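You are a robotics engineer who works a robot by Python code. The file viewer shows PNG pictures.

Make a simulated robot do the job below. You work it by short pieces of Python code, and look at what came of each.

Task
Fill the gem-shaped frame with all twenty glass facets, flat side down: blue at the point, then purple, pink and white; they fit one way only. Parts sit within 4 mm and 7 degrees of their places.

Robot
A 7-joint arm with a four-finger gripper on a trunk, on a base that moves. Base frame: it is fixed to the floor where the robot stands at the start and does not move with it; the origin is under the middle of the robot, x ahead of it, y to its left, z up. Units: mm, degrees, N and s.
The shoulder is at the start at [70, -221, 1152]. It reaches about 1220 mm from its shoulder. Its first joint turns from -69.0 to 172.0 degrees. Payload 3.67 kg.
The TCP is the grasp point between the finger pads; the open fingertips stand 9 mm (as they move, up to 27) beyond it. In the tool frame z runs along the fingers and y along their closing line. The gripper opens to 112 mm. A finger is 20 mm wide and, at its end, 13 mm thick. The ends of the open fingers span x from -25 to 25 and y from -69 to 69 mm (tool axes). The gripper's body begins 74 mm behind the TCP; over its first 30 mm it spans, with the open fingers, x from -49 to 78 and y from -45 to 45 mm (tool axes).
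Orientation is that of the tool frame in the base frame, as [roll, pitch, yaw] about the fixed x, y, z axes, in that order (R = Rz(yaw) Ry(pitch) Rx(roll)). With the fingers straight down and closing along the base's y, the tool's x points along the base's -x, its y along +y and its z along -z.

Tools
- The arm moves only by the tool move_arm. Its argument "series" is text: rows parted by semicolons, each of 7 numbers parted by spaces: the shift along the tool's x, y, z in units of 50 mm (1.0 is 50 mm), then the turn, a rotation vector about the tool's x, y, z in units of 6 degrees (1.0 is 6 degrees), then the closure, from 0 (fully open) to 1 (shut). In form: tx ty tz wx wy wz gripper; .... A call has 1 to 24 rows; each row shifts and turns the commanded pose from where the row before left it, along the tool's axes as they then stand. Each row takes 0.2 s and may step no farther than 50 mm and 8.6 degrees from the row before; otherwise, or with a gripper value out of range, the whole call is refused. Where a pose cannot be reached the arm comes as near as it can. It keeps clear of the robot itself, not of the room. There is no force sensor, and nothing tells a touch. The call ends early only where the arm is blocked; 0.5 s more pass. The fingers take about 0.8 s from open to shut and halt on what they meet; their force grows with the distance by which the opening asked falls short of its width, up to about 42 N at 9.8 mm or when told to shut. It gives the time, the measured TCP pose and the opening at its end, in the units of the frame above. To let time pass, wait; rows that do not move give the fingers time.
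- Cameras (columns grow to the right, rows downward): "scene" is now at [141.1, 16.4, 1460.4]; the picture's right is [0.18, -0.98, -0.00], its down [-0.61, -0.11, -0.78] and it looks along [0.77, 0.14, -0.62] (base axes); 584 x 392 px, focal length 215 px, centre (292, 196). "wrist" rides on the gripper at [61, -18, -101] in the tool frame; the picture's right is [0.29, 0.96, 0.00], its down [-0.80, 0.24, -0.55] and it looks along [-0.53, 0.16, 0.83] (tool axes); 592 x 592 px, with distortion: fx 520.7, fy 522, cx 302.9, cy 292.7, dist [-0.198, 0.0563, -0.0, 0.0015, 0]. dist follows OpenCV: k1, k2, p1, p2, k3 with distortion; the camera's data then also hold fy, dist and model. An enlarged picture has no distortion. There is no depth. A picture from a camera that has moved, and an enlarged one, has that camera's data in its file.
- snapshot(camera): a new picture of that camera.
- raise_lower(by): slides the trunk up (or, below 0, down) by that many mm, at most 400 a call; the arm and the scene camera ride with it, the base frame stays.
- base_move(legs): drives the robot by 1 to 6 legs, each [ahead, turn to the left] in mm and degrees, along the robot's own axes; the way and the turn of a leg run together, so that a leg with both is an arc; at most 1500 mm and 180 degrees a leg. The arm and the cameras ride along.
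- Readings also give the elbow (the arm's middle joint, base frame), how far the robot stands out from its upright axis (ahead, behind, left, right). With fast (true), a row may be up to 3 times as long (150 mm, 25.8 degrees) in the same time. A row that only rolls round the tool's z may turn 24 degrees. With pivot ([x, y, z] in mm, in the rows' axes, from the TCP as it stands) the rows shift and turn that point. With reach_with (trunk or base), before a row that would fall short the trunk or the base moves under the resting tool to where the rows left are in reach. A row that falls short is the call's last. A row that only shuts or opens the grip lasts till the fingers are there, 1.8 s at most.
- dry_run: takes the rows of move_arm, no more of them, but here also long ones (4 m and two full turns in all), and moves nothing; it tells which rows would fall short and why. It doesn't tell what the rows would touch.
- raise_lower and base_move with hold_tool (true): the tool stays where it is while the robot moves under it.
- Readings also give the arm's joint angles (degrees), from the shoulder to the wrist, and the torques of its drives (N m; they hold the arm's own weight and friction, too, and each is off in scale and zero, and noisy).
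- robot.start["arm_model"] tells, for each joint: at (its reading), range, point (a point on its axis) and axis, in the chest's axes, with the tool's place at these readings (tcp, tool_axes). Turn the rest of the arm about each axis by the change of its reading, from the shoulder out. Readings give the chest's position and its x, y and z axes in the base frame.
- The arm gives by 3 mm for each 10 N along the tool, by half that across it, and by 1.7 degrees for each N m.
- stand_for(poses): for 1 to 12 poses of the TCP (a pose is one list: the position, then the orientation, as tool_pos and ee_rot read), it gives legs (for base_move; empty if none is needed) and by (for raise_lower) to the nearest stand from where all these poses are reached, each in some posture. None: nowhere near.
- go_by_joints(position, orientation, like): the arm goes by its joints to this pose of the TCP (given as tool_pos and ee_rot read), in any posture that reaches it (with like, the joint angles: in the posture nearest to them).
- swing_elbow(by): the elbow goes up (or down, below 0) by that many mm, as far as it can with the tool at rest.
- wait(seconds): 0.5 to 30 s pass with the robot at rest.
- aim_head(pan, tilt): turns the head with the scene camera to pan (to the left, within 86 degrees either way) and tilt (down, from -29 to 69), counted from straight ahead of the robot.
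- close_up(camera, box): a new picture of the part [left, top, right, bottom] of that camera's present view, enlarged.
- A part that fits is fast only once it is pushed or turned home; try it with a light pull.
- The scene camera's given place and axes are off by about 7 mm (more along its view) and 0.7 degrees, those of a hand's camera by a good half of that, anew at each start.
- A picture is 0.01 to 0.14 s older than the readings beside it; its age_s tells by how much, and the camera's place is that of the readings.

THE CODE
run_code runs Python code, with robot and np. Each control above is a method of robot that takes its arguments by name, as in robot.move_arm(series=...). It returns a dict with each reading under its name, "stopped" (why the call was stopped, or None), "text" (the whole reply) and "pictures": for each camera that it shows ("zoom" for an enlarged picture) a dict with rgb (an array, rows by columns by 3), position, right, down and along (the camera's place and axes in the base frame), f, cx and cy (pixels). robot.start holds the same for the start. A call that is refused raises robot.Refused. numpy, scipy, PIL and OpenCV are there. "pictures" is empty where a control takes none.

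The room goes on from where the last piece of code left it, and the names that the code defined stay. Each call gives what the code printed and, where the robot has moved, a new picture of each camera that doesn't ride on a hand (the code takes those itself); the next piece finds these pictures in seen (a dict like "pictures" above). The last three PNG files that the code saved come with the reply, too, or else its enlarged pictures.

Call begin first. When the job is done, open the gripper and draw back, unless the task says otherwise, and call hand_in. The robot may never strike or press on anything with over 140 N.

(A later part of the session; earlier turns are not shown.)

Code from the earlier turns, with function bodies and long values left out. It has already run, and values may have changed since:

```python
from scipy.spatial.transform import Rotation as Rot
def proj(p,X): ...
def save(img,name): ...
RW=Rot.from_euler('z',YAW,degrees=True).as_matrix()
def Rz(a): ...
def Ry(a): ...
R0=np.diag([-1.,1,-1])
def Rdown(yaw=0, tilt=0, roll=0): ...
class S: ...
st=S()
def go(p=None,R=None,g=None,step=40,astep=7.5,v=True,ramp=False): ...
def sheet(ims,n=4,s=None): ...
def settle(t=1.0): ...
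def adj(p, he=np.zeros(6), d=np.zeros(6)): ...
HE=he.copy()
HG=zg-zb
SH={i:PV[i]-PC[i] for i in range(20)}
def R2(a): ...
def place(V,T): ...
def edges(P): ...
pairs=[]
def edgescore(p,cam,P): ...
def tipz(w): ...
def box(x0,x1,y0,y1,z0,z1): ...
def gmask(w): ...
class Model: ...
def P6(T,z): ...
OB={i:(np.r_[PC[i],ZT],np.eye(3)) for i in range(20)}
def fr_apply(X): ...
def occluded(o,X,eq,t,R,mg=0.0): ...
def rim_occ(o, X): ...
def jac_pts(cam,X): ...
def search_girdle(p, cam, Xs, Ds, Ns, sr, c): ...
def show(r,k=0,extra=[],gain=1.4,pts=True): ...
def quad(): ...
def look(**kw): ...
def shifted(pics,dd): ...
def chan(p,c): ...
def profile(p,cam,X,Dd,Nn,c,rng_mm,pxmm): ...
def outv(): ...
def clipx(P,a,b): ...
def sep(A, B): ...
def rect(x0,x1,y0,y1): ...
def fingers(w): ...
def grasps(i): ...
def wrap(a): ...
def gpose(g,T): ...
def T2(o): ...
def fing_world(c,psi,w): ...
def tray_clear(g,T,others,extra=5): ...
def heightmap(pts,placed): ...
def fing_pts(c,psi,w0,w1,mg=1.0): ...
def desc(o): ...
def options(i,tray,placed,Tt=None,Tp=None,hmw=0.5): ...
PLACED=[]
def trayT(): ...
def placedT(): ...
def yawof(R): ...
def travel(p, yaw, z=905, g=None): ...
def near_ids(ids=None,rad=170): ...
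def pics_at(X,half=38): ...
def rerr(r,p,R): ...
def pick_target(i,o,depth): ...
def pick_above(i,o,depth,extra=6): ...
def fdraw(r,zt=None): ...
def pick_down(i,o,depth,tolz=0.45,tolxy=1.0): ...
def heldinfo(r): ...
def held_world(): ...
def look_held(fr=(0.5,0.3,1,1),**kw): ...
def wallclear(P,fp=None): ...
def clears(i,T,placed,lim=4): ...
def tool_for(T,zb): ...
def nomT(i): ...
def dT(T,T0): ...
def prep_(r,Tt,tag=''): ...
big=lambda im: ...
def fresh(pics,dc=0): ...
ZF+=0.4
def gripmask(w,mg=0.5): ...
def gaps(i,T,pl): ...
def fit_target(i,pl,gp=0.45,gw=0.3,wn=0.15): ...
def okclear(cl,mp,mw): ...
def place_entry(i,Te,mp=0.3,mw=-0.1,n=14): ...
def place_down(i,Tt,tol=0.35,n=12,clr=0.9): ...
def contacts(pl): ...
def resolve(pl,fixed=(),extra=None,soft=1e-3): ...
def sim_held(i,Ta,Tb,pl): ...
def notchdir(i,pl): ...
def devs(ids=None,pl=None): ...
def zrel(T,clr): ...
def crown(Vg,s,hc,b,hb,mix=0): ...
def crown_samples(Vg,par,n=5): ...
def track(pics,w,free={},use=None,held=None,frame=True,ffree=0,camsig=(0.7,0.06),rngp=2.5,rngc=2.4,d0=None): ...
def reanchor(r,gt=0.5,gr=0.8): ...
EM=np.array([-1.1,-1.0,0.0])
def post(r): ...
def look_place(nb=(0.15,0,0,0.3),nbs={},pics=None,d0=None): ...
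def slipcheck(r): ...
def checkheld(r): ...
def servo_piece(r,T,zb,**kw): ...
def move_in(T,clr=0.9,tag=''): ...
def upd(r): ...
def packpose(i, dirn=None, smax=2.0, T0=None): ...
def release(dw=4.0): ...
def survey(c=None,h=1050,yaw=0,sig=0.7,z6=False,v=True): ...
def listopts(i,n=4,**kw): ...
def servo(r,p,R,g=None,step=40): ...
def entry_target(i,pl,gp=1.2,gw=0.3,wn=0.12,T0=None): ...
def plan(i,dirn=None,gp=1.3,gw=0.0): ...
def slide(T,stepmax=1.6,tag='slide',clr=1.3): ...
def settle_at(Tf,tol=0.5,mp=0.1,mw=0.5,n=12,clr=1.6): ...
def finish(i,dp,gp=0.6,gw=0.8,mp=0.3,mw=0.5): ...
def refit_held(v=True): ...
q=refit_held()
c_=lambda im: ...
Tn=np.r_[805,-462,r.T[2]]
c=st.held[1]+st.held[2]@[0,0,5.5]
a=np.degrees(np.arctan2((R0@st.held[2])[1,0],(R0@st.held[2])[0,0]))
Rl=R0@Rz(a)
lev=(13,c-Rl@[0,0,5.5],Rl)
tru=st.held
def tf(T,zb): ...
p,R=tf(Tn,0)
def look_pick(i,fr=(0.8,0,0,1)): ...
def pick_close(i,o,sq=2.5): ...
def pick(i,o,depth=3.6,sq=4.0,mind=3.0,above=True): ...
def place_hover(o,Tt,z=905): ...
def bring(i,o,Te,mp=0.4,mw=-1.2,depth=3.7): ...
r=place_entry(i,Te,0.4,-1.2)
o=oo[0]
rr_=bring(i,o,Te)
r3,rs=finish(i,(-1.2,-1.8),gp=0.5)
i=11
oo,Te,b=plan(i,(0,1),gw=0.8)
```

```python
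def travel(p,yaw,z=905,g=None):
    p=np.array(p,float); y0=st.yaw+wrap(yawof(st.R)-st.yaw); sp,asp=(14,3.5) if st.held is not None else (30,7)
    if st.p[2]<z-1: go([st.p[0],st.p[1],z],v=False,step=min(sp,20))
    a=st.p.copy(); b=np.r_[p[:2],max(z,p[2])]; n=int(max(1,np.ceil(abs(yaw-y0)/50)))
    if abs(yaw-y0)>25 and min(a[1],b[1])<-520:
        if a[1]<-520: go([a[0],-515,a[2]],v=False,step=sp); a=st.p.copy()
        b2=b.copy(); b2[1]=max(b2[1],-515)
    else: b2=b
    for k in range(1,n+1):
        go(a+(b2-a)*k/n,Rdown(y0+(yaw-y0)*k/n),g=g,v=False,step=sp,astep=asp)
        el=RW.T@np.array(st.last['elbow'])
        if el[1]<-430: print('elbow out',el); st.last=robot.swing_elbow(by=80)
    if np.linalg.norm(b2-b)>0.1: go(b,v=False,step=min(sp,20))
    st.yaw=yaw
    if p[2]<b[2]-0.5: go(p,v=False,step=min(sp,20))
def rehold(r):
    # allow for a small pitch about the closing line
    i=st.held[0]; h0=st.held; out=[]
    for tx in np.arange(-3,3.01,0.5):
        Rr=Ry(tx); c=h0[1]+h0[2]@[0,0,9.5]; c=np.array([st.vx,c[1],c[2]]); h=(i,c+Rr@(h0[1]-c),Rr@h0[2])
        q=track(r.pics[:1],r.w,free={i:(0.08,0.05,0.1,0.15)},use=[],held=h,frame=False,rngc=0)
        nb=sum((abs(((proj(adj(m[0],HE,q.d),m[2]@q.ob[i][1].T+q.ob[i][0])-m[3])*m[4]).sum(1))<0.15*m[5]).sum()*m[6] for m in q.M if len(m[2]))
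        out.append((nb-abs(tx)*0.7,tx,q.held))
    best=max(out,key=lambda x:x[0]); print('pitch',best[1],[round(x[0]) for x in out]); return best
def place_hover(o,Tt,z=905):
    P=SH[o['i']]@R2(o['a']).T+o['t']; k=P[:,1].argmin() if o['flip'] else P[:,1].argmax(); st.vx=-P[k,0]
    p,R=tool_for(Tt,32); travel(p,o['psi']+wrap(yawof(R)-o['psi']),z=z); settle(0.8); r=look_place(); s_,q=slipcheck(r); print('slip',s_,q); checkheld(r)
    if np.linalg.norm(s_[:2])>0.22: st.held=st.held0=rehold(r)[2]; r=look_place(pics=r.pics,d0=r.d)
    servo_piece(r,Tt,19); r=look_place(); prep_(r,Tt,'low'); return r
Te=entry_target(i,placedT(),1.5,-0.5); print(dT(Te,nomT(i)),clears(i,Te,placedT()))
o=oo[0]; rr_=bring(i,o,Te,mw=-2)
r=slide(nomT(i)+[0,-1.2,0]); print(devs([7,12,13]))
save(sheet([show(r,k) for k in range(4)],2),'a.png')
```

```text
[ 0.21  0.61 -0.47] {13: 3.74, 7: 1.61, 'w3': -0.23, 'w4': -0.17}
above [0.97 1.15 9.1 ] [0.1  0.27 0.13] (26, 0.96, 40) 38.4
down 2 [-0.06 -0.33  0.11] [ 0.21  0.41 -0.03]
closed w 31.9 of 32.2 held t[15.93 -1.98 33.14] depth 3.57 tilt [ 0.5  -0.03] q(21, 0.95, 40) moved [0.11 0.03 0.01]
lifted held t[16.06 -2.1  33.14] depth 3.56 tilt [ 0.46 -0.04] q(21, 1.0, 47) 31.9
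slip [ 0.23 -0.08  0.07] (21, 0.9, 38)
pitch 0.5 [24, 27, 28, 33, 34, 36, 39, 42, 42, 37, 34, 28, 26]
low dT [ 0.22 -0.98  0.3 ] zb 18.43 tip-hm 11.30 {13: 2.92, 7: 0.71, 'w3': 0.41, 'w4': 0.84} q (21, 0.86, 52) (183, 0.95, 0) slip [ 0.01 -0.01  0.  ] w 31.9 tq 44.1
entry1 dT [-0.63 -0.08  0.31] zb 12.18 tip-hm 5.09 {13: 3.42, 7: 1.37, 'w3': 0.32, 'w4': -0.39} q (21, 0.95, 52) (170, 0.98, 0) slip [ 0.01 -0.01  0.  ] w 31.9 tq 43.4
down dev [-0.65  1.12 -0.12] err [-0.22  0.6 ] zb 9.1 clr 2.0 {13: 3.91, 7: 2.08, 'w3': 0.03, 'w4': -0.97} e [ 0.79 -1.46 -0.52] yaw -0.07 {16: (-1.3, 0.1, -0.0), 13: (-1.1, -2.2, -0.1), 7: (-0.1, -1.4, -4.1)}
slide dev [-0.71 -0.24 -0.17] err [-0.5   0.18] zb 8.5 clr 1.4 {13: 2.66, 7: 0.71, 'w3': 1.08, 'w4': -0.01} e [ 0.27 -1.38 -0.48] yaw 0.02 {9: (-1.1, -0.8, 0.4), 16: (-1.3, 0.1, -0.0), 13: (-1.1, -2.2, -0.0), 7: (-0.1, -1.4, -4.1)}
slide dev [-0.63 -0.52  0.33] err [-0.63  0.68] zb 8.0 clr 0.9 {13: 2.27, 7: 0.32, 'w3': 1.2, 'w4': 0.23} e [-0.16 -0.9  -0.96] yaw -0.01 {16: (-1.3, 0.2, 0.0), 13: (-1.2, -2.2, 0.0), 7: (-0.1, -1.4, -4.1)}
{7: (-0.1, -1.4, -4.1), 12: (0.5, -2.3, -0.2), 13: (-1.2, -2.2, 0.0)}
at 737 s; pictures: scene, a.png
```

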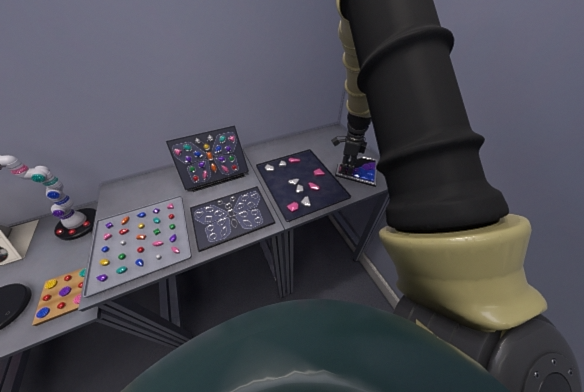

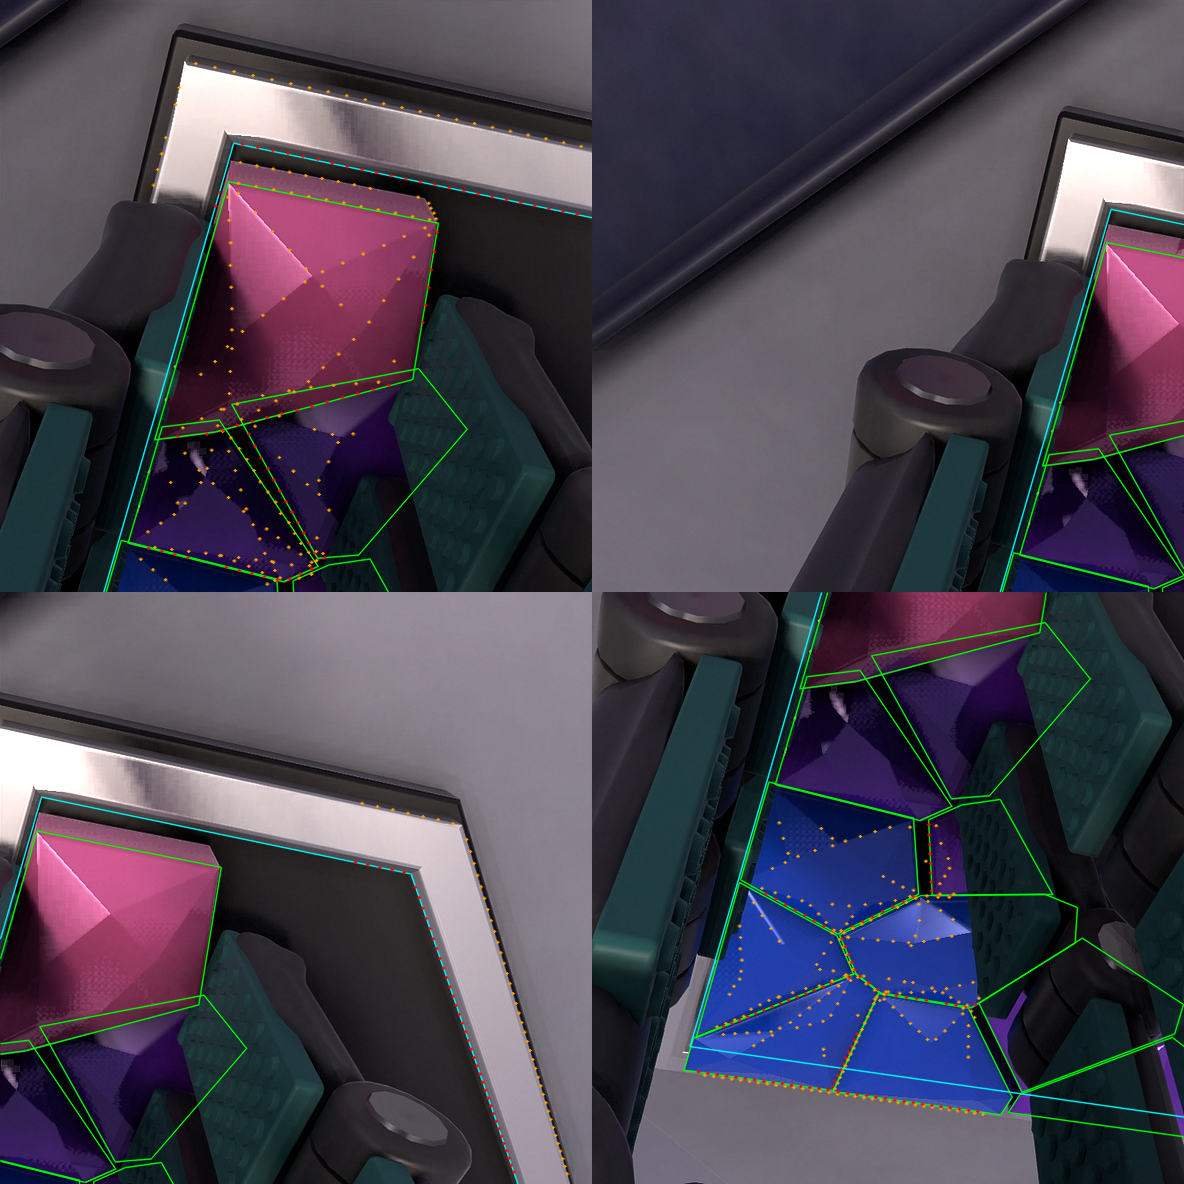

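```python
def upd(r):
    for k in PLACED:
        q=r.q.get(k,(0,0,0))
        if k in r.sd and q[0]*q[1]+q[2]>25 and np.linalg.norm(OB[k][0][:2]-r.tp[:2])<62: OB[k]=P6(T2(r.ob[k]),ZF)
r=slide(nomT(i)+[0,-1.8,0])
def finish_at(i,dev,mp=0.25,mw=0.55):
    r=settle_at(lambda:nomT(i)+np.r_[dev,0],mp=mp,mw=mw); print('at release',dT(r.T,nomT(i)),r.cl,'zb %.1f'%r.zb)
    r3=release(); rs=survey(v=False); print(devs(),{k:rs.q.get(k) for k in PLACED[-3:]}); print(i,clears(i,placedT()[i],placedT(),3)); return r3,rs
r3,rs=finish_at(i,(-0.1,-0.8))
save(sheet([show(r3,0),rs.full['rgb']],2),'a.png')
i=3; oo,Te,b=plan(i)
```

```text
slide dev [ 0.56 -1.44 -0.11] err [0.56 0.36] zb 8.3 clr 1.2 {13: 2.07, 7: 0.08, 'w3': 1.12, 'w4': 1.75} e [ 0.65 -0.7  -1.01] yaw 0.04 {4: (-0.6, -0.0, -0.0), 16: (-1.0, 0.4, 0.1), 13: (-1.2, -2.2, 0.1), 7: (-0.1, -1.5, -3.3)}
aim0 dev [ 0.37 -1.83  0.36] err [ 0.47 -1.03] zb 9.2 clr 2.1 {13: 1.39, 7: 0.08, 'w3': 1.49, 'w4': 1.87} e [ 1.18 -1.99 -0.44] yaw -0.03 {13: (-1.1, -2.1, 0.0), 7: (-0.2, -1.7, -1.9)}
aim1 dev [-0.03 -1.53 -0.12] err [ 0.07 -0.73] zb 8.5 clr 1.4 {13: 1.7, 7: 0.41, 'w3': 1.58, 'w4': 1.43} e [ 1.02 -2.5  -0.73] yaw -0.02 {13: (-1.2, -2.2, 0.0), 7: (-0.2, -1.7, -1.9)}
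aim2 dev [-0.   -1.52 -0.13] err [ 0.1  -0.72] zb 8.5 clr 1.3 {13: 1.74, 7: 0.42, 'w3': 1.55, 'w4': 1.44} e [ 0.95 -2.89 -0.97] yaw -0.02 {13: (-1.1, -2.2, -0.0), 7: (-0.2, -1.7, -1.9)}
aim3 dev [ 0.56 -0.96  0.37] err [ 0.66 -0.16] zb 8.8 clr 1.6 {13: 2.26, 7: 0.92, 'w3': 0.71, 'w4': 1.34} e [ 1.66 -2.79 -0.86] yaw -0.01 {13: (-1.1, -2.2, 0.0), 7: (-0.2, -1.7, -1.9)}
aim4 dev [-0.23 -0.15 -0.12] err [-0.13  0.65] zb 8.6 clr 1.4 {13: 2.95, 7: 1.71, 'w3': 0.69, 'w4': 0.26} e [ 1.32 -1.92 -0.97] yaw 0.01 {13: (-1.1, -2.2, -0.1), 7: (-0.2, -1.7, -1.9)}
aim5 dev [-0.26 -0.17 -0.13] err [-0.16  0.63] zb 8.6 clr 1.4 {13: 2.95, 7: 1.67, 'w3': 0.73, 'w4': 0.26} e [ 1.08 -1.4  -1.04] yaw 0.01 {14: (-1.3, -0.8, 0.1), 13: (-1.1, -2.3, -0.0), 7: (-0.2, -1.7, -1.9)}
aim6 dev [-0.13 -0.55  0.38] err [-0.03  0.25] zb 9.0 clr 1.8 {13: 2.46, 7: 1.26, 'w3': 0.86, 'w4': 0.57} e [ 1.21 -1.51 -0.73] yaw 0.01 {13: (-1.1, -2.3, 0.0), 7: (-0.2, -1.7, -1.9)}
at release [-0.13 -0.55  0.38] {13: 2.46, 7: 1.26, 'w3': 0.86, 'w4': 0.57} zb 9.0
released: moved [-1.27 -1.22 -0.15] z 0.01 tilt [-0.68 -0.48] (26, 0.92, 46) tool moved [-0.42 -0.35 -0.07]
frame shift [ 0.08 -0.39] -0.36
{4: (-0.5, 0.1, 0.0), 9: (-0.7, -0.1, 0.2), 16: (-1.1, 0.6, 0.1), 15: (-1.2, -0.5, 0.0), 14: (-1.2, -0.8, 0.0), 1: (0.9, 0.6, 0.3), 0: (0.2, 0.5, 0.1), 12: (0.5, -2.3, -0.3), 13: (-1.0, -2.1, -0.1), 7: (-0.2, -2.1, -2.9), 11: (-1.5, -1.6, 0.2)} {13: (28, 0.93, 48), 7: (18, 0.28, 49), 11: (13, 1.0, 34)}
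11 {13: 0.8, 7: -0.09, 'w3': 2.61, 'w4': 0.53}
0 j3 w32.5 t[-10.    -1.27] q2.67 mg6.8 pad7.7 va126 span31 cl24.3 hm14.4 psi-70 pick99 v-519
1 j5 w40.6 t[-14.     1.85] q2.13 mg3.3 pad5.0 va132 span18 cl-0.2 hm14.4 psi-152 pick17 v-515
2 j5 w40.6 t[20.   -1.85] q1.99 mg3.3 pad9.0 va132 span12 cl0.3 hm14.4 psi27 pick-162 v-518
entry [1.58 0.55 0.3 ] {15: 2.57, 1: 1.29}
pack 2.0 [-1.98 -0.28  0.  ] {15: -0.0, 1: -0.0} {4: (-0.6, -0.0, 0.0), 9: (-0.7, -0.2, 0.1), 16: (-1.0, 0.4, -0.0), 15: (-1.3, -0.2, -0.2), 14: (-1.2, -0.8, 0.1), 1: (-1.3, -0.2, 0.0), 0: (0.2, 0.5, 0.1), 12: (0.6, -2.2, -0.0), 13: (-1.0, -2.1, -0.1), 7: (-0.2, -2.1, -2.8), 11: (-1.5, -1.6, 0.1)}
at 756 s; pictures: scene, a.png
```

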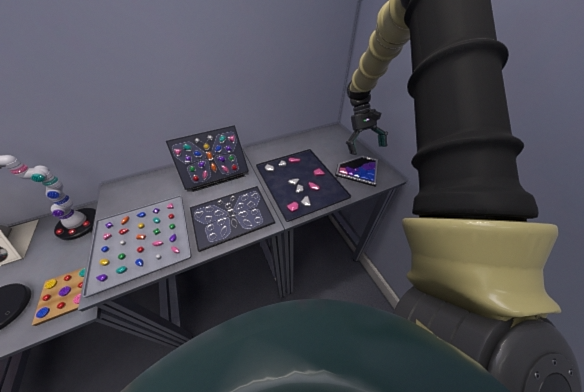

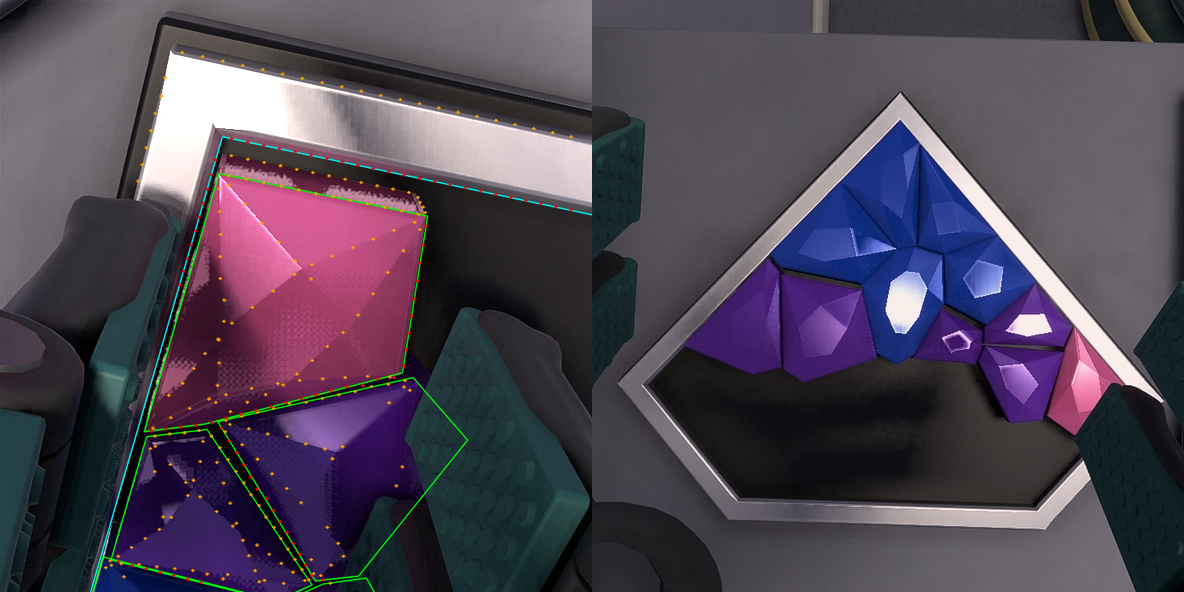

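```python
survey.__defaults__=((760,-484),1075,0,0.7,False,True)
i=5; oo,Te,b=plan(i,(-1,0.3))
o=oo[0]; rr_=bring(i,o,Te)
r=slide(nomT(i)+[-1.3,0.3,0]); print(devs([7,12,13,11,15]))
save(sheet([show(r,k) for k in range(4)],2),'a.png')
```

```text
0 j3 w25.2 t[-8.    2.47] q2.91 mg12.2 pad5.6 va124 span33 cl12.2 hm14.4 psi-117 pick-156 v-474
1 j3 w25.2 t[ 8.   -2.47] q2.91 mg12.2 pad5.6 va124 span33 cl12.6 hm14.4 psi62 pick23 v-474
entry [ 1.7  -1.92 -1.66] {15: 2.02, 12: 1.29, 7: 1.33}
pack 2.0 [-1.92  0.57  0.  ] {15: 0.51, 12: -0.0, 7: -0.0} {4: (-0.5, 0.1, 0.1), 9: (-0.7, -0.2, 0.1), 16: (-1.1, 0.4, 0.1), 15: (-1.0, -0.7, -0.2), 14: (-1.2, -0.8, 0.1), 1: (0.9, 0.5, -0.3), 0: (0.2, 0.5, 0.1), 12: (-1.4, -1.2, -0.0), 13: (-1.1, -1.9, 0.0), 7: (-1.8, -0.1, 0.0), 11: (-1.3, -0.9, -0.2)}
above [-0.45 -0.39 10.33] [ 0.06  0.33 -0.07] (38, 0.63, 50) 31.6
down 2 [ 0.54 -0.84 -0.24] [-0.17 -0.11  0.3 ]
closed w 25.1 of 25.2 held t[ 8.04  2.44 33.53] depth 3.37 tilt [-0.24 -0.18] q(21, 0.9, 56) moved [ 0.54 -1.    0.01]
lifted held t[ 8.12  2.45 33.52] depth 3.38 tilt [-0.26 -0.18] q(20, 0.9, 61) 25.1
slip [ 0.08 -0.01 -0.17] (20, 0.85, 55)
low dT [-0.71 -0.6   0.08] zb 18.96 tip-hm 12.05 {15: 1.08, 12: 0.66, 7: 1.44} q (20, 0.7, 57) (175, 0.94, 0) slip [ 0. -0.  0.] w 25.1 tq 43.6
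entry0 dT [ 0.05 -0.41  0.06] zb 12.41 tip-hm 5.57 {15: 1.86, 12: 1.42, 7: 1.66} q (20, 0.8, 57) (171, 0.94, 0) slip [-0. -0.  0.] w 25.1 tq 43.6
down dev [ 2.08 -1.88 -1.58] err [0.33 0.44] zb 7.6 clr 0.7 {15: 2.35, 12: 1.71, 7: 1.43} e [ 0.99 -0.56 -0.77] yaw -0.07 {16: (-1.1, 0.5, 0.2), 15: (-1.2, -0.5, 0.0), 12: (0.5, -2.3, -0.3), 7: (-0.3, -2.1, -3.0)}
slide dev [ 0.9  -0.25 -1.11] err [0.17 0.77] zb 8.2 clr 1.3 {15: 2.2, 12: 0.49, 7: 0.31} e [ 1.01 -0.02 -0.66] yaw -0.09 {15: (-1.2, -0.5, 0.0), 12: (0.5, -2.3, -0.3), 7: (-1.0, -1.6, -1.9)}
slide dev [-0.46  0.27 -0.11] err [0.19 0.13] zb 7.7 clr 0.8 {15: 1.3, 12: 0.24, 7: 0.15} e [ 1.22 -0.05 -1.06] yaw -0.16 {15: (-1.2, -0.5, 0.0), 12: (0.0, -2.0, -0.1), 7: (-1.7, -1.0, 0.0)}
slide dev [-0.54  0.24 -0.11] err [ 0.76 -0.06] zb 7.7 clr 0.8 {15: 1.2, 12: -0.01, 7: 0.32} e [ 1.91 -0.21 -1.35] yaw -0.15 {15: (-1.2, -0.5, 0.0), 12: (-0.1, -1.9, -0.1), 7: (-1.9, -0.9, -0.1)}
{7: (-1.9, -0.9, -0.1), 12: (-0.1, -1.9, -0.1), 13: (-1.1, -2.0, -0.2), 11: (-1.6, -1.8, -0.1), 15: (-1.2, -0.5, 0.0)}
at 785 s; pictures: scene, a.png
```

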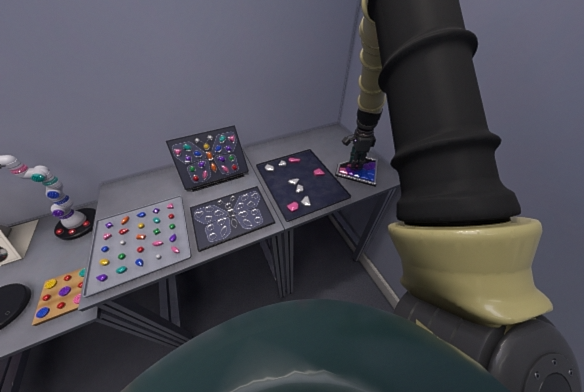

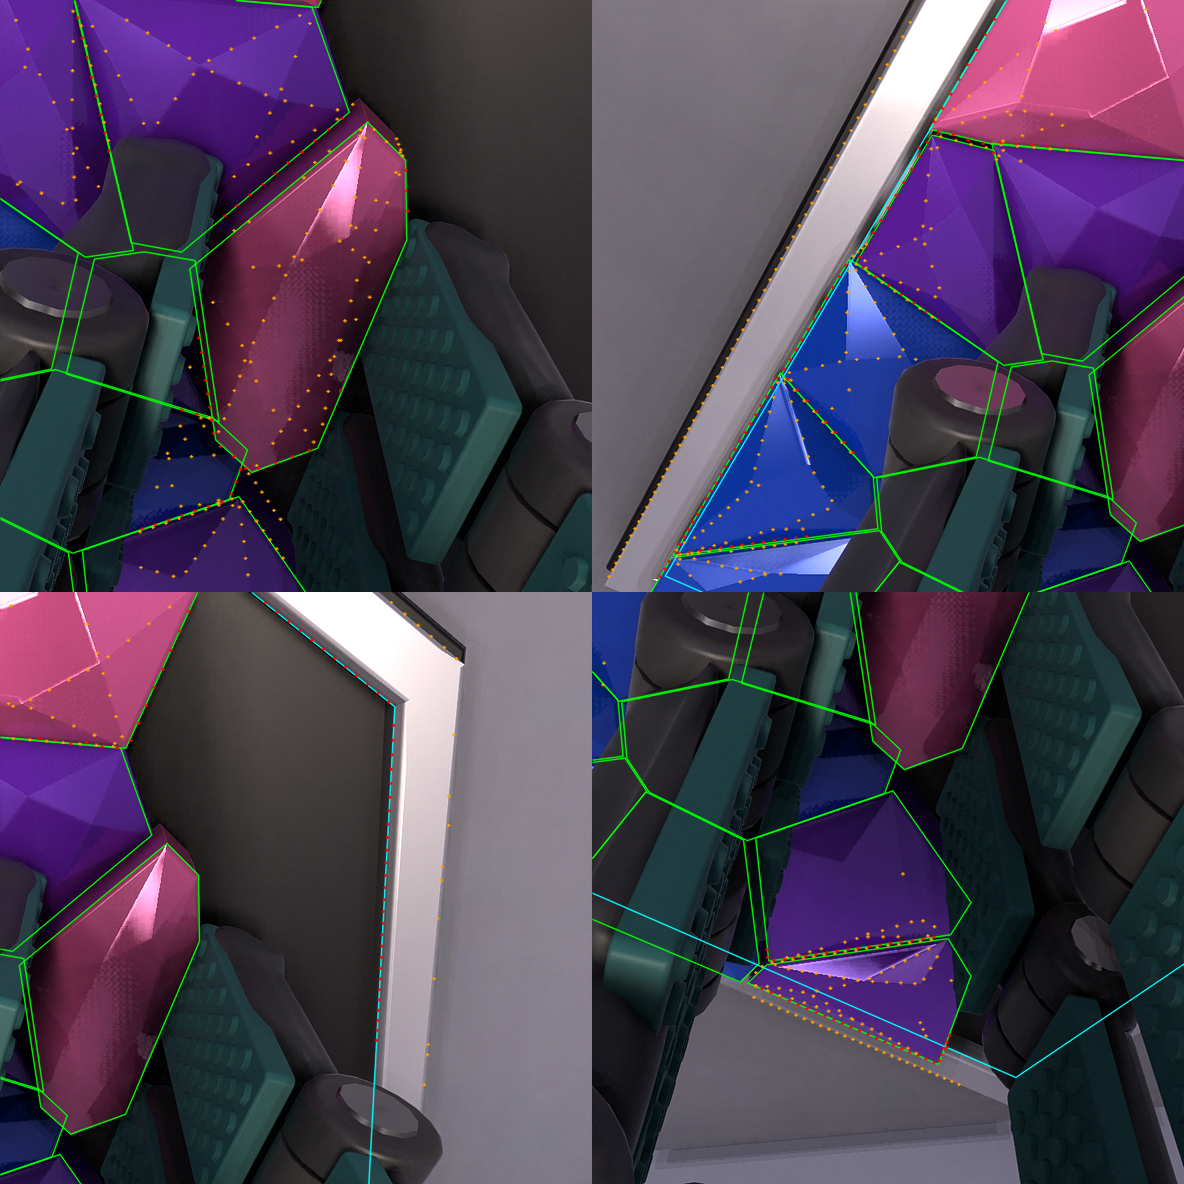

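```python
r=move_in(nomT(i)+[-1.3,0.3,0],clr=1.8,tag='press'); r=move_in(nomT(i)+[-1.5,0.3,0],clr=1.7,tag='press')
r3,rs=finish(i,None,gp=0.5,mp=0.2)
save(sheet([show(r3,0),rs.full['rgb']],2),'a.png')
i=3; oo,Te,b=plan(i)
```

```text
press dev [-1.63 -0.73 -0.09] err [-0.33 -1.03] zb 8.9 clr 2.1 {15: -0.15, 12: 0.17, 7: 0.55} e [ 1.4  -1.25 -0.87] yaw -0.07 {9: (-0.8, -0.2, 0.1), 15: (-1.2, -0.5, 0.0), 12: (-1.0, -1.4, -0.1), 7: (-1.8, -1.0, -0.0)}
press dev [-1.88  0.25  0.39] err [-0.38 -0.05] zb 8.2 clr 1.3 {15: 0.6, 12: -0.08, 7: 0.1} e [ 0.99 -1.33 -1.24] yaw -0.01 {15: (-1.2, -0.5, 0.0), 12: (-1.3, -1.2, 0.3), 13: (-1.4, -1.9, 0.1), 7: (-1.9, -0.3, 0.3), 11: (-1.5, -1.1, 0.2)}
aim0 dev [-1.66 -0.23  0.39] err [-0.25 -0.15] zb 8.5 clr 1.7 {15: 0.31, 12: 0.19, 7: 0.61} e [ 0.94 -1.23 -1.04] yaw -0.01 {15: (-1.2, -0.5, 0.0), 12: (-1.3, -1.2, 0.3), 7: (-1.9, -0.3, 0.3)}
at release [-1.66 -0.23  0.39] {15: 0.31, 12: 0.19, 7: 0.61} zb 8.5
released: moved [ 3.16 -2.54 -3.16] z 0.02 tilt [0.19 0.28] (25, 0.96, 46) tool moved [-0.82 -0.21 -0.55]
frame shift [-0.1  -0.38] -0.28
{4: (-0.6, 0.2, 0.2), 9: (-0.8, -0.0, 0.1), 16: (-1.3, 0.7, -0.0), 15: (-1.2, -0.5, -0.0), 14: (-1.3, -0.7, 0.1), 1: (0.8, 0.7, 0.3), 0: (0.1, 0.6, 0.1), 12: (-1.7, -0.6, 0.2), 13: (-1.3, -1.6, 0.1), 7: (-2.0, -0.1, 0.3), 11: (-1.4, -0.9, 0.2), 5: (1.7, -2.4, -2.4)} {7: (32, 0.5, 49), 11: (29, 1.0, 49), 5: (39, 0.56, 58)}
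5 {15: 1.59}
0 j3 w32.5 t[-10.    -1.27] q2.67 mg6.8 pad7.7 va126 span31 cl24.3 hm14.4 psi-70 pick99 v-519
1 j5 w40.6 t[-14.     1.85] q2.13 mg3.3 pad5.0 va132 span18 cl-0.2 hm14.4 psi-152 pick17 v-515
2 j5 w40.6 t[20.   -1.85] q1.99 mg3.3 pad9.0 va132 span12 cl0.3 hm14.4 psi27 pick-162 v-518
entry [ 2.65 -2.69  0.24] {1: 1.28, 5: 1.34}
pack 2.0 [-1.99  0.22  0.  ] {15: -0.0, 1: -0.0, 5: -0.01} {4: (-0.6, -0.1, -0.1), 9: (-0.8, -0.1, -0.0), 16: (-1.0, 0.4, -0.1), 15: (-1.3, 0.1, -0.3), 14: (-1.2, -0.5, -0.2), 1: (-1.2, -0.1, 0.0), 0: (0.1, 0.6, 0.1), 12: (-1.5, -0.6, -0.1), 13: (-1.3, -1.3, 0.4), 7: (-2.0, -0.1, 0.4), 11: (-1.4, -0.9, 0.2), 5: (1.2, -0.6, -7.9)}
at 798 s; pictures: scene, a.png
```

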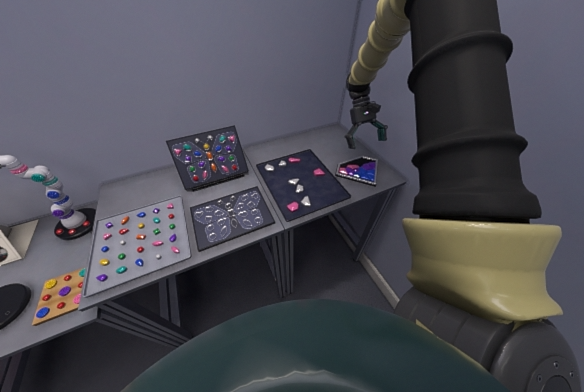

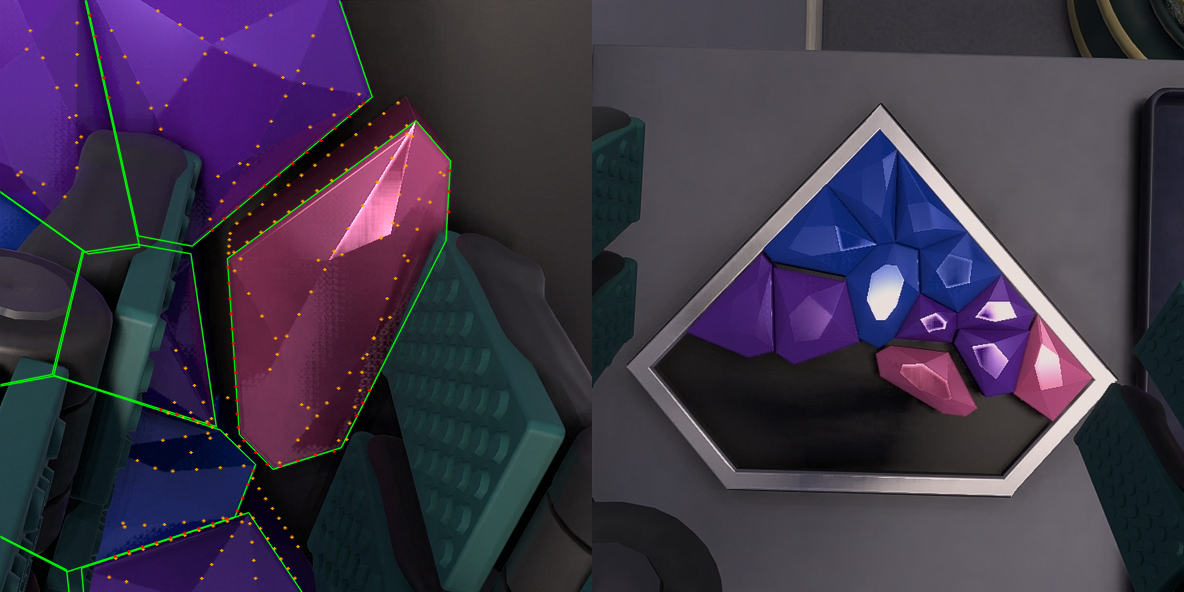

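```python
def look_frame(sigs={},base=(0.2,0,0,0.3),X=None):
    ids=[k for k in near_ids() if k in PLACED]; fr={k:base for k in ids}; fr.update({k:v for k,v in sigs.items() if k in ids})
    r=track(pics_at(X if X is not None else st.p-[0,0,25],45),st.last['width'],free=fr,use=ids,rngp=2.5); st.r=r; upd(r); r.tip=r.tp[2]-tipz(r.w)-ZF; return r
def push_setup(i,j,side=1,shift=0,gap=3.0,tiph=7.2,dry_=False):
    a,b=edges(place(SH[i],T2(OB[i])))[j]; an,bn=edges(place(SH[i],nomT(i)))[j]; e=(bn-an)/np.linalg.norm(bn-an); n=np.array([e[1],-e[0]])
    m=(a+b)/2; m=m+n*(max(a@n,b@n)-m@n)+e*shift
    y=-n*side; psi=wrap(np.degrees(np.arctan2(-y[0],y[1]))+60)-60; c=m+n*(13+gap)
    F=fing_world(c,psi,0); cl={k:round(min(sep(f,place(SH[k],T)) for f in F),1) for k,T in placedT().items()}
    print('psi',round(psi),'c',c,'n',n,{k:v for k,v in cl.items() if v<8},'hm',heightmap(fing_pts(c,psi,0,0,1.0),{}).max())
    ps=S(); ps.i=i; ps.j=j; ps.n=n; ps.c=c; ps.psi=psi; ps.R=Rdown(psi); ps.z=ZF+tiph+tipz(0); return ps
def push_down(ps):
    p=np.r_[ps.c,ps.z]; travel(p+[0,0,22],ps.psi,z=885,g=1.0); settle(1.0); r=look_frame()
    for dz in (11,9.5,3,0):
        servo(r,p+[0,0,dz],ps.R); r=look_frame(); e=r.tp-p; print('down',e,'tip %.1f'%r.tip)
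        for k in range(6):
            if dz!=9.5 or np.linalg.norm(e[:2])<1.2: break
            servo(r,p+[0,0,dz],ps.R); r=look_frame(); e=r.tp-p
    return r
def push_to(ps,s):
    r=st.r; i=ps.i; servo(r,np.r_[ps.c-ps.n*s,ps.z],ps.R); r=look_frame(); 
    P=place(SH[i],T2(OB[i])); pen=(P@ps.n).max()-(r.tp[:2]@ps.n-13); pl0=placedT(); sig={i:(0.7,0,0,1.5)}
    if pen>0:
        T=pl0[i]; T2_=T-np.r_[ps.n*min(pen,2.0)*0.8,0]; pl,_=sim_held(i,T,T2_,{k:v for k,v in pl0.items() if k!=i}); OB[i]=P6(T2_,ZF)
        for k in pl:
            if np.linalg.norm(pl[k][:2]-pl0[k][:2])>0.1: sig[k]=(0.5,0,0,0.8)
    ids=r.ids; fr={k:(0.2,0,0,0.3) for k in ids}; fr.update({k:v for k,v in sig.items() if k in ids})
    r=track(r.pics,r.w,free=fr,use=ids,d0=r.d,rngc=0); upd(r); st.r=r; r.tip=r.tp[2]-tipz(r.w)-ZF
    P=place(SH[i],T2(OB[i])); print('s %.1f'%((ps.c-r.tp[:2])@ps.n),'tip %.1f'%r.tip,'face gap %.2f'%((r.tp[:2]@ps.n-13)-(P@ps.n).max()),devs(sig),clears(i,T2(OB[i]),placedT(),3),r.q.get(i),'e',r.tp-st.p-EM)
    return r
def push_end(ps):
    go(st.p+np.r_[ps.n*3,0],v=False); go(st.p+[0,0,12],v=False,step=6)
print([(j,k) for a_,j,k,l in pairs if a_==5])
j=[j for a_,j,k,l in pairs if a_==5 and k==18][0]
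ps=push_setup(5,j,1); ps2=push_setup(5,j,-1)
ps=ps if abs(ps.psi+60)<abs(ps2.psi+60) else ps2
r=push_down(ps); r=push_to(ps,2.5); r=push_to(ps,4.0)
save(sheet([show(r,k,fdraw(r)) for k in range(4)],2),'a.png')
```

```text
[(0, 12), (1, 15), (2, 3), (3, 18), (4, 10), (5, 19), (6, 7)]
psi 62 c [ 803.27 -485.79] n [ 0.89 -0.47] {5: np.float64(3.0)} hm 6.0
psi -118 c [ 803.27 -485.79] n [ 0.89 -0.47] {5: np.float64(3.0)} hm 6.0
down [ 0.74 -0.65 11.92] tip 19.1
down [ 0.19 -0.38  9.25] tip 16.4
down [-0.54  0.37  3.32] tip 10.5
down [-0.23 -0.23  0.55] tip 7.7
s 1.8 tip 7.6 face gap 1.35 {5: (1.2, -2.6, -3.0)} {15: 1.11} (12, 0.92, 21) e [ 2.05 -2.12 -0.12]
s 3.6 tip 7.2 face gap -0.47 {5: (1.2, -2.6, -3.1), 4: (-0.6, 0.2, 0.2), 16: (-1.3, 0.7, -0.0), 15: (-1.3, -0.9, 0.2), 13: (-1.3, -1.6, 0.1)} {15: 1.09} (10, 1.0, 18) e [ 2.36 -1.96 -0.24]
at 813 s; pictures: scene, a.png
```

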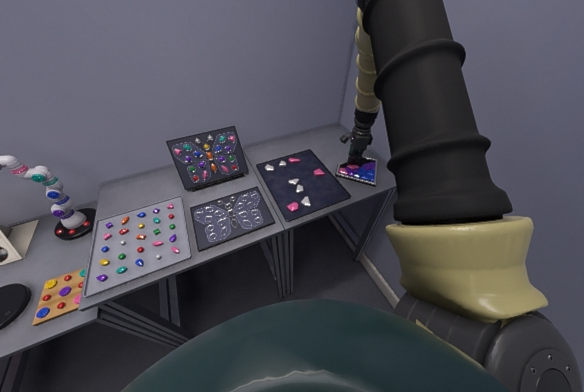

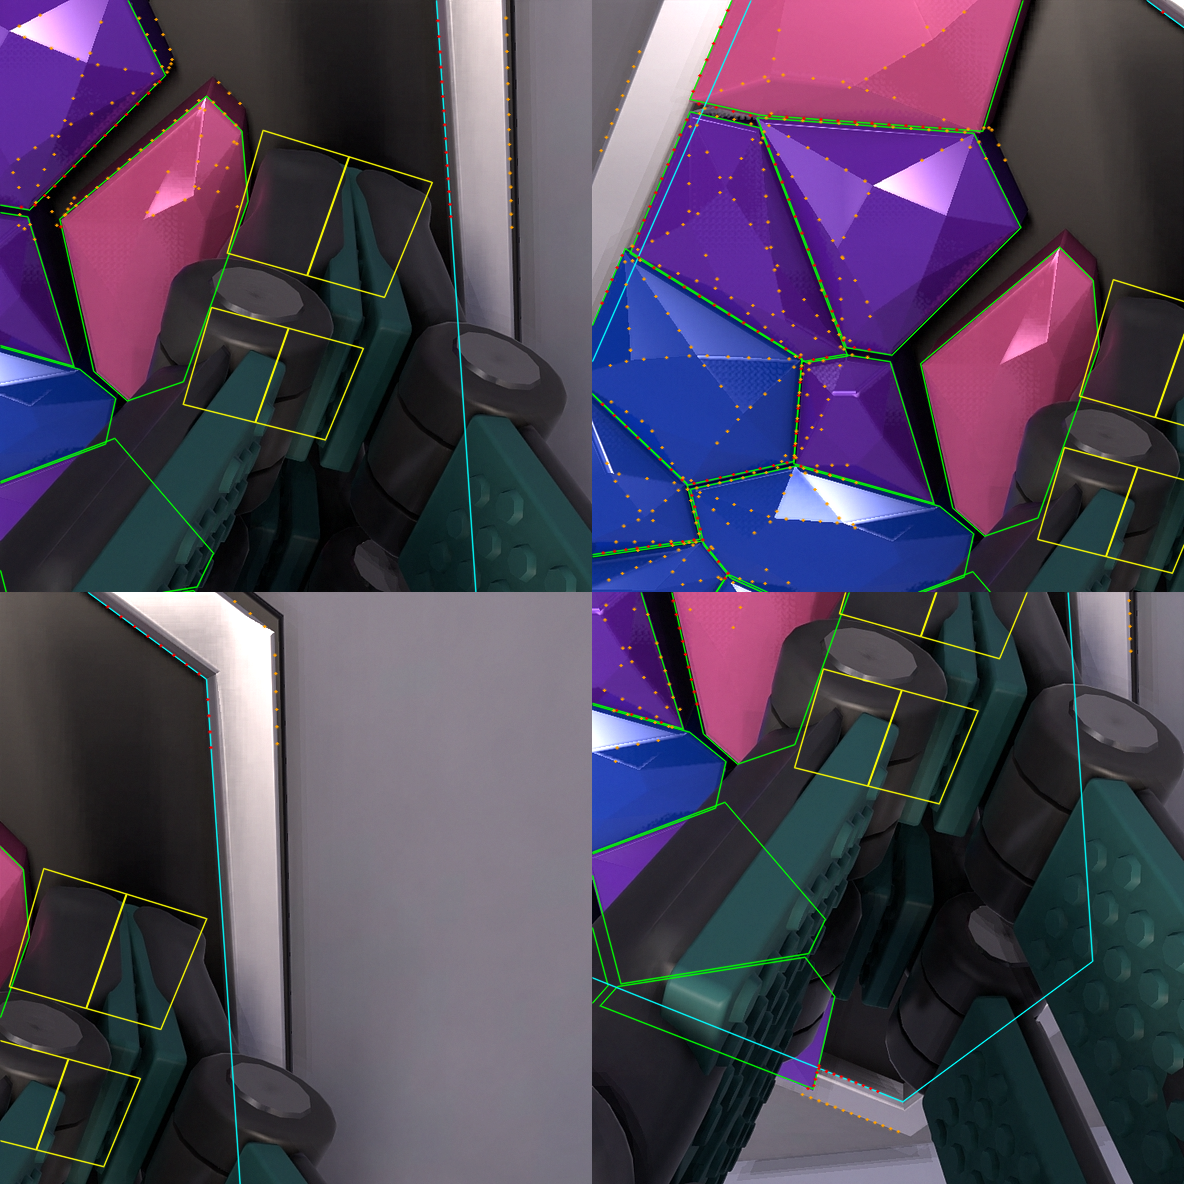

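```python
for s_ in (5.2,6.4,7.6,8.6,9.4):
    r=push_to(ps,s_); c_=clears(5,T2(OB[5]),placedT(),5)
    if max(c_.get(12,9),c_.get(7,9))<0.55: break
save(sheet([show(r,k,fdraw(r)) for k in range(2)],2),'a.png')
```

```text
s 5.7 tip 7.0 face gap -1.73 {5: (0.5, -2.5, -2.6), 4: (-0.6, 0.2, 0.2), 16: (-1.3, 0.7, -0.0), 15: (-1.3, -0.9, 0.1), 12: (-1.8, -1.1, 0.7), 13: (-1.3, -1.6, 0.1)} {15: 0.73, 12: 2.09} (9, 1.0, 18) e [ 1.78 -1.51 -0.5 ]
s 6.3 tip 7.6 face gap -1.97 {5: (0.3, -2.4, -2.2), 4: (-0.6, 0.2, 0.2), 9: (-0.8, -0.0, 0.1), 16: (-1.3, 0.7, -0.0), 15: (-1.3, -0.9, 0.1), 14: (-1.3, -0.7, 0.1), 1: (0.8, 0.7, 0.3), 12: (-1.7, -1.2, 0.9), 13: (-1.3, -1.6, 0.1), 7: (-2.1, -0.4, 0.4)} {15: 0.67, 12: 1.81} (8, 1.0, 20) e [ 2.25 -0.74 -0.08]
s 7.2 tip 7.1 face gap -1.90 {5: (-0.5, -2.2, -1.4), 4: (-0.6, 0.2, 0.2), 9: (-0.8, -0.0, 0.1), 16: (-1.3, 0.7, -0.0), 15: (-1.3, -0.9, 0.1), 14: (-1.3, -0.7, 0.1), 1: (0.8, 0.7, 0.3), 12: (-1.7, -1.1, 1.0), 13: (-1.3, -1.6, 0.1), 7: (-2.0, -0.4, 0.4)} {15: 0.3, 12: 1.22, 7: 2.74} (8, 1.0, 18) e [ 2.24 -1.38 -0.2 ]
s 8.9 tip 7.6 face gap -1.90 {5: (-1.8, -1.8, 0.1), 4: (-0.6, 0.2, 0.2), 9: (-0.8, -0.0, 0.1), 16: (-1.3, 0.7, -0.0), 15: (-1.3, -0.9, 0.1), 14: (-1.3, -0.7, 0.1), 1: (0.8, 0.7, 0.3), 12: (-1.7, -1.1, 1.0), 13: (-1.3, -1.6, 0.1), 7: (-2.0, -0.4, 0.4), 11: (-1.4, -0.9, 0.2)} {15: -0.33, 12: 0.31, 7: 1.86} (8, 1.0, 21) e [ 1.56 -1.8   0.17]
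s 9.5 tip 7.0 face gap -1.60 {5: (-2.5, -0.9, -0.7), 4: (-0.6, 0.2, 0.2), 9: (-0.8, -0.0, 0.1), 16: (-1.3, 0.7, -0.0), 15: (-1.3, -0.9, 0.1), 14: (-1.3, -0.7, 0.1), 1: (0.8, 0.7, 0.3), 0: (0.1, 0.6, 0.1), 12: (-1.7, -1.1, 1.1), 13: (-1.6, -1.8, 0.0), 7: (-2.1, -0.3, 0.3), 11: (-1.4, -0.9, 0.2)} {15: -0.56, 12: -0.71, 7: 0.74} (6, 1.0, 21) e [ 1.51 -1.63 -0.13]
at 818 s; pictures: scene, a.png
```

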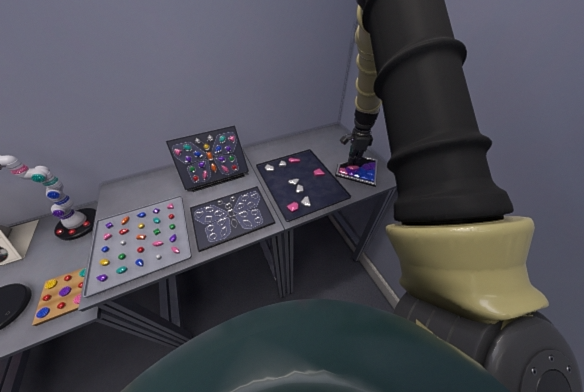

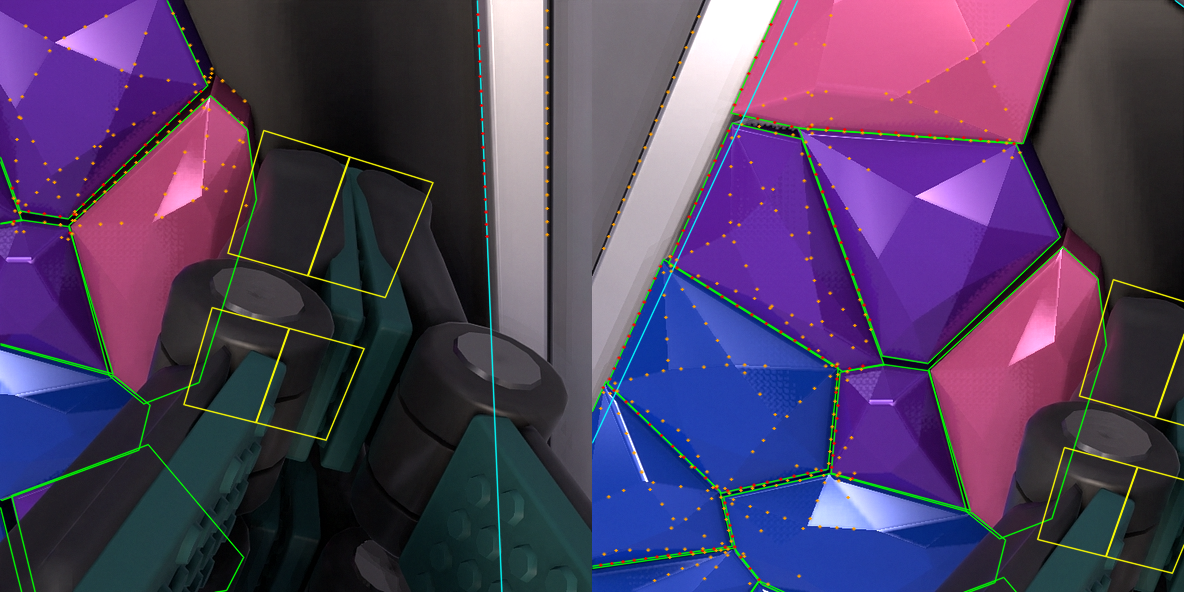

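```python
push_end(ps); rs=survey()
save(sheet([show(rs,k) for k in (1,2,4,5)],2),'a.png')
i=3; oo,Te,b=plan(i)
```

```text
4 B dev [-0.8   0.38  0.12] {9: 0.49, 16: -0.22, 15: -0.03, 'w0': 0.1, 'w4': -0.41} (40, 0.95, 52) 
9 B dev [-0.97  0.22  0.14] {4: 0.49, 15: 0.34, 14: 0.0, 'w4': -0.44} (22, 1.0, 36) 
16 B dev [-1.44  0.9  -0.02] {4: -0.22, 15: -0.13, 0: 1.82, 'w0': 0.06} (37, 0.89, 30) 
15 B dev [-1.41 -0.23  0.04] {4: -0.03, 9: 0.34, 16: -0.13, 14: 0.49, 1: -0.04, 12: -0.02, 5: 0.02} (56, 0.7, 51) 
14 B dev [-1.43 -0.42  0.08] {9: 0.0, 15: 0.49, 12: 0.21, 13: 0.09, 'w4': -0.2} (33, 0.7, 47) 
1 P dev [0.67 0.91 0.26] {15: -0.04, 0: 0.79} (50, 0.92, 43) 
0 P dev [0.03 0.68 0.06] {16: 1.82, 1: 0.79, 'w0': 0.95} (35, 1.0, 47) 
12 P dev [-1.89 -0.65  0.94] {15: -0.02, 14: 0.21, 13: -0.04, 7: 1.38, 5: 0.24} (25, 0.6, 19) 
13 P dev [-1.45 -1.31  0.14] {14: 0.09, 12: -0.04, 7: 0.07, 11: 1.32, 'w4': 0.45} (14, 0.79, 46) 
7 P dev [-2.03  0.25  0.27] {12: 1.38, 13: 0.07, 11: 0.06, 5: 1.08} (32, 0.53, 49) 
11 K dev [-1.42 -0.51  0.2 ] {13: 1.32, 7: 0.06, 'w3': 1.75, 'w4': -0.26} (29, 1.0, 30) 
5 K dev [-2.06 -0.35  0.15] {15: 0.02, 12: 0.24, 7: 1.08} (39, 0.38, 57) 
cam [-1.08  0.01  0.63 -0.01  0.03  0.06] F (313, 0.94, 0)
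frame shift [ 0.44 -0.4 ] -0.33
0 j3 w32.5 t[-10.    -1.27] q2.67 mg6.8 pad7.7 va126 span31 cl24.3 hm14.4 psi-70 pick99 v-519
1 j5 w40.6 t[-14.     1.85] q2.13 mg3.3 pad5.0 va132 span18 cl-0.2 hm14.4 psi-152 pick17 v-515
2 j5 w40.6 t[20.   -1.85] q1.99 mg3.3 pad9.0 va132 span12 cl0.3 hm14.4 psi27 pick-162 v-518
entry [ 1.72 -0.11  0.22] {15: 3.35, 1: 1.29, 5: 1.3}
pack 2.0 [-1.99  0.22  0.  ] {15: -0.0, 1: -0.0, 5: -0.0} {4: (-0.6, -0.1, -0.1), 9: (-0.7, -0.1, -0.0), 16: (-1.0, 0.4, -0.1), 15: (-1.3, 0.1, -0.2), 14: (-1.2, -0.5, -0.0), 1: (-1.3, 0.1, 0.0), 0: (0.0, 0.7, 0.1), 12: (-1.7, -0.5, -0.0), 13: (-1.4, -1.2, 0.5), 7: (-2.0, 0.2, 0.2), 11: (-1.3, -0.7, -0.0), 5: (-1.9, -0.3, 0.6)}
at 828 s; pictures: scene, a.png
```

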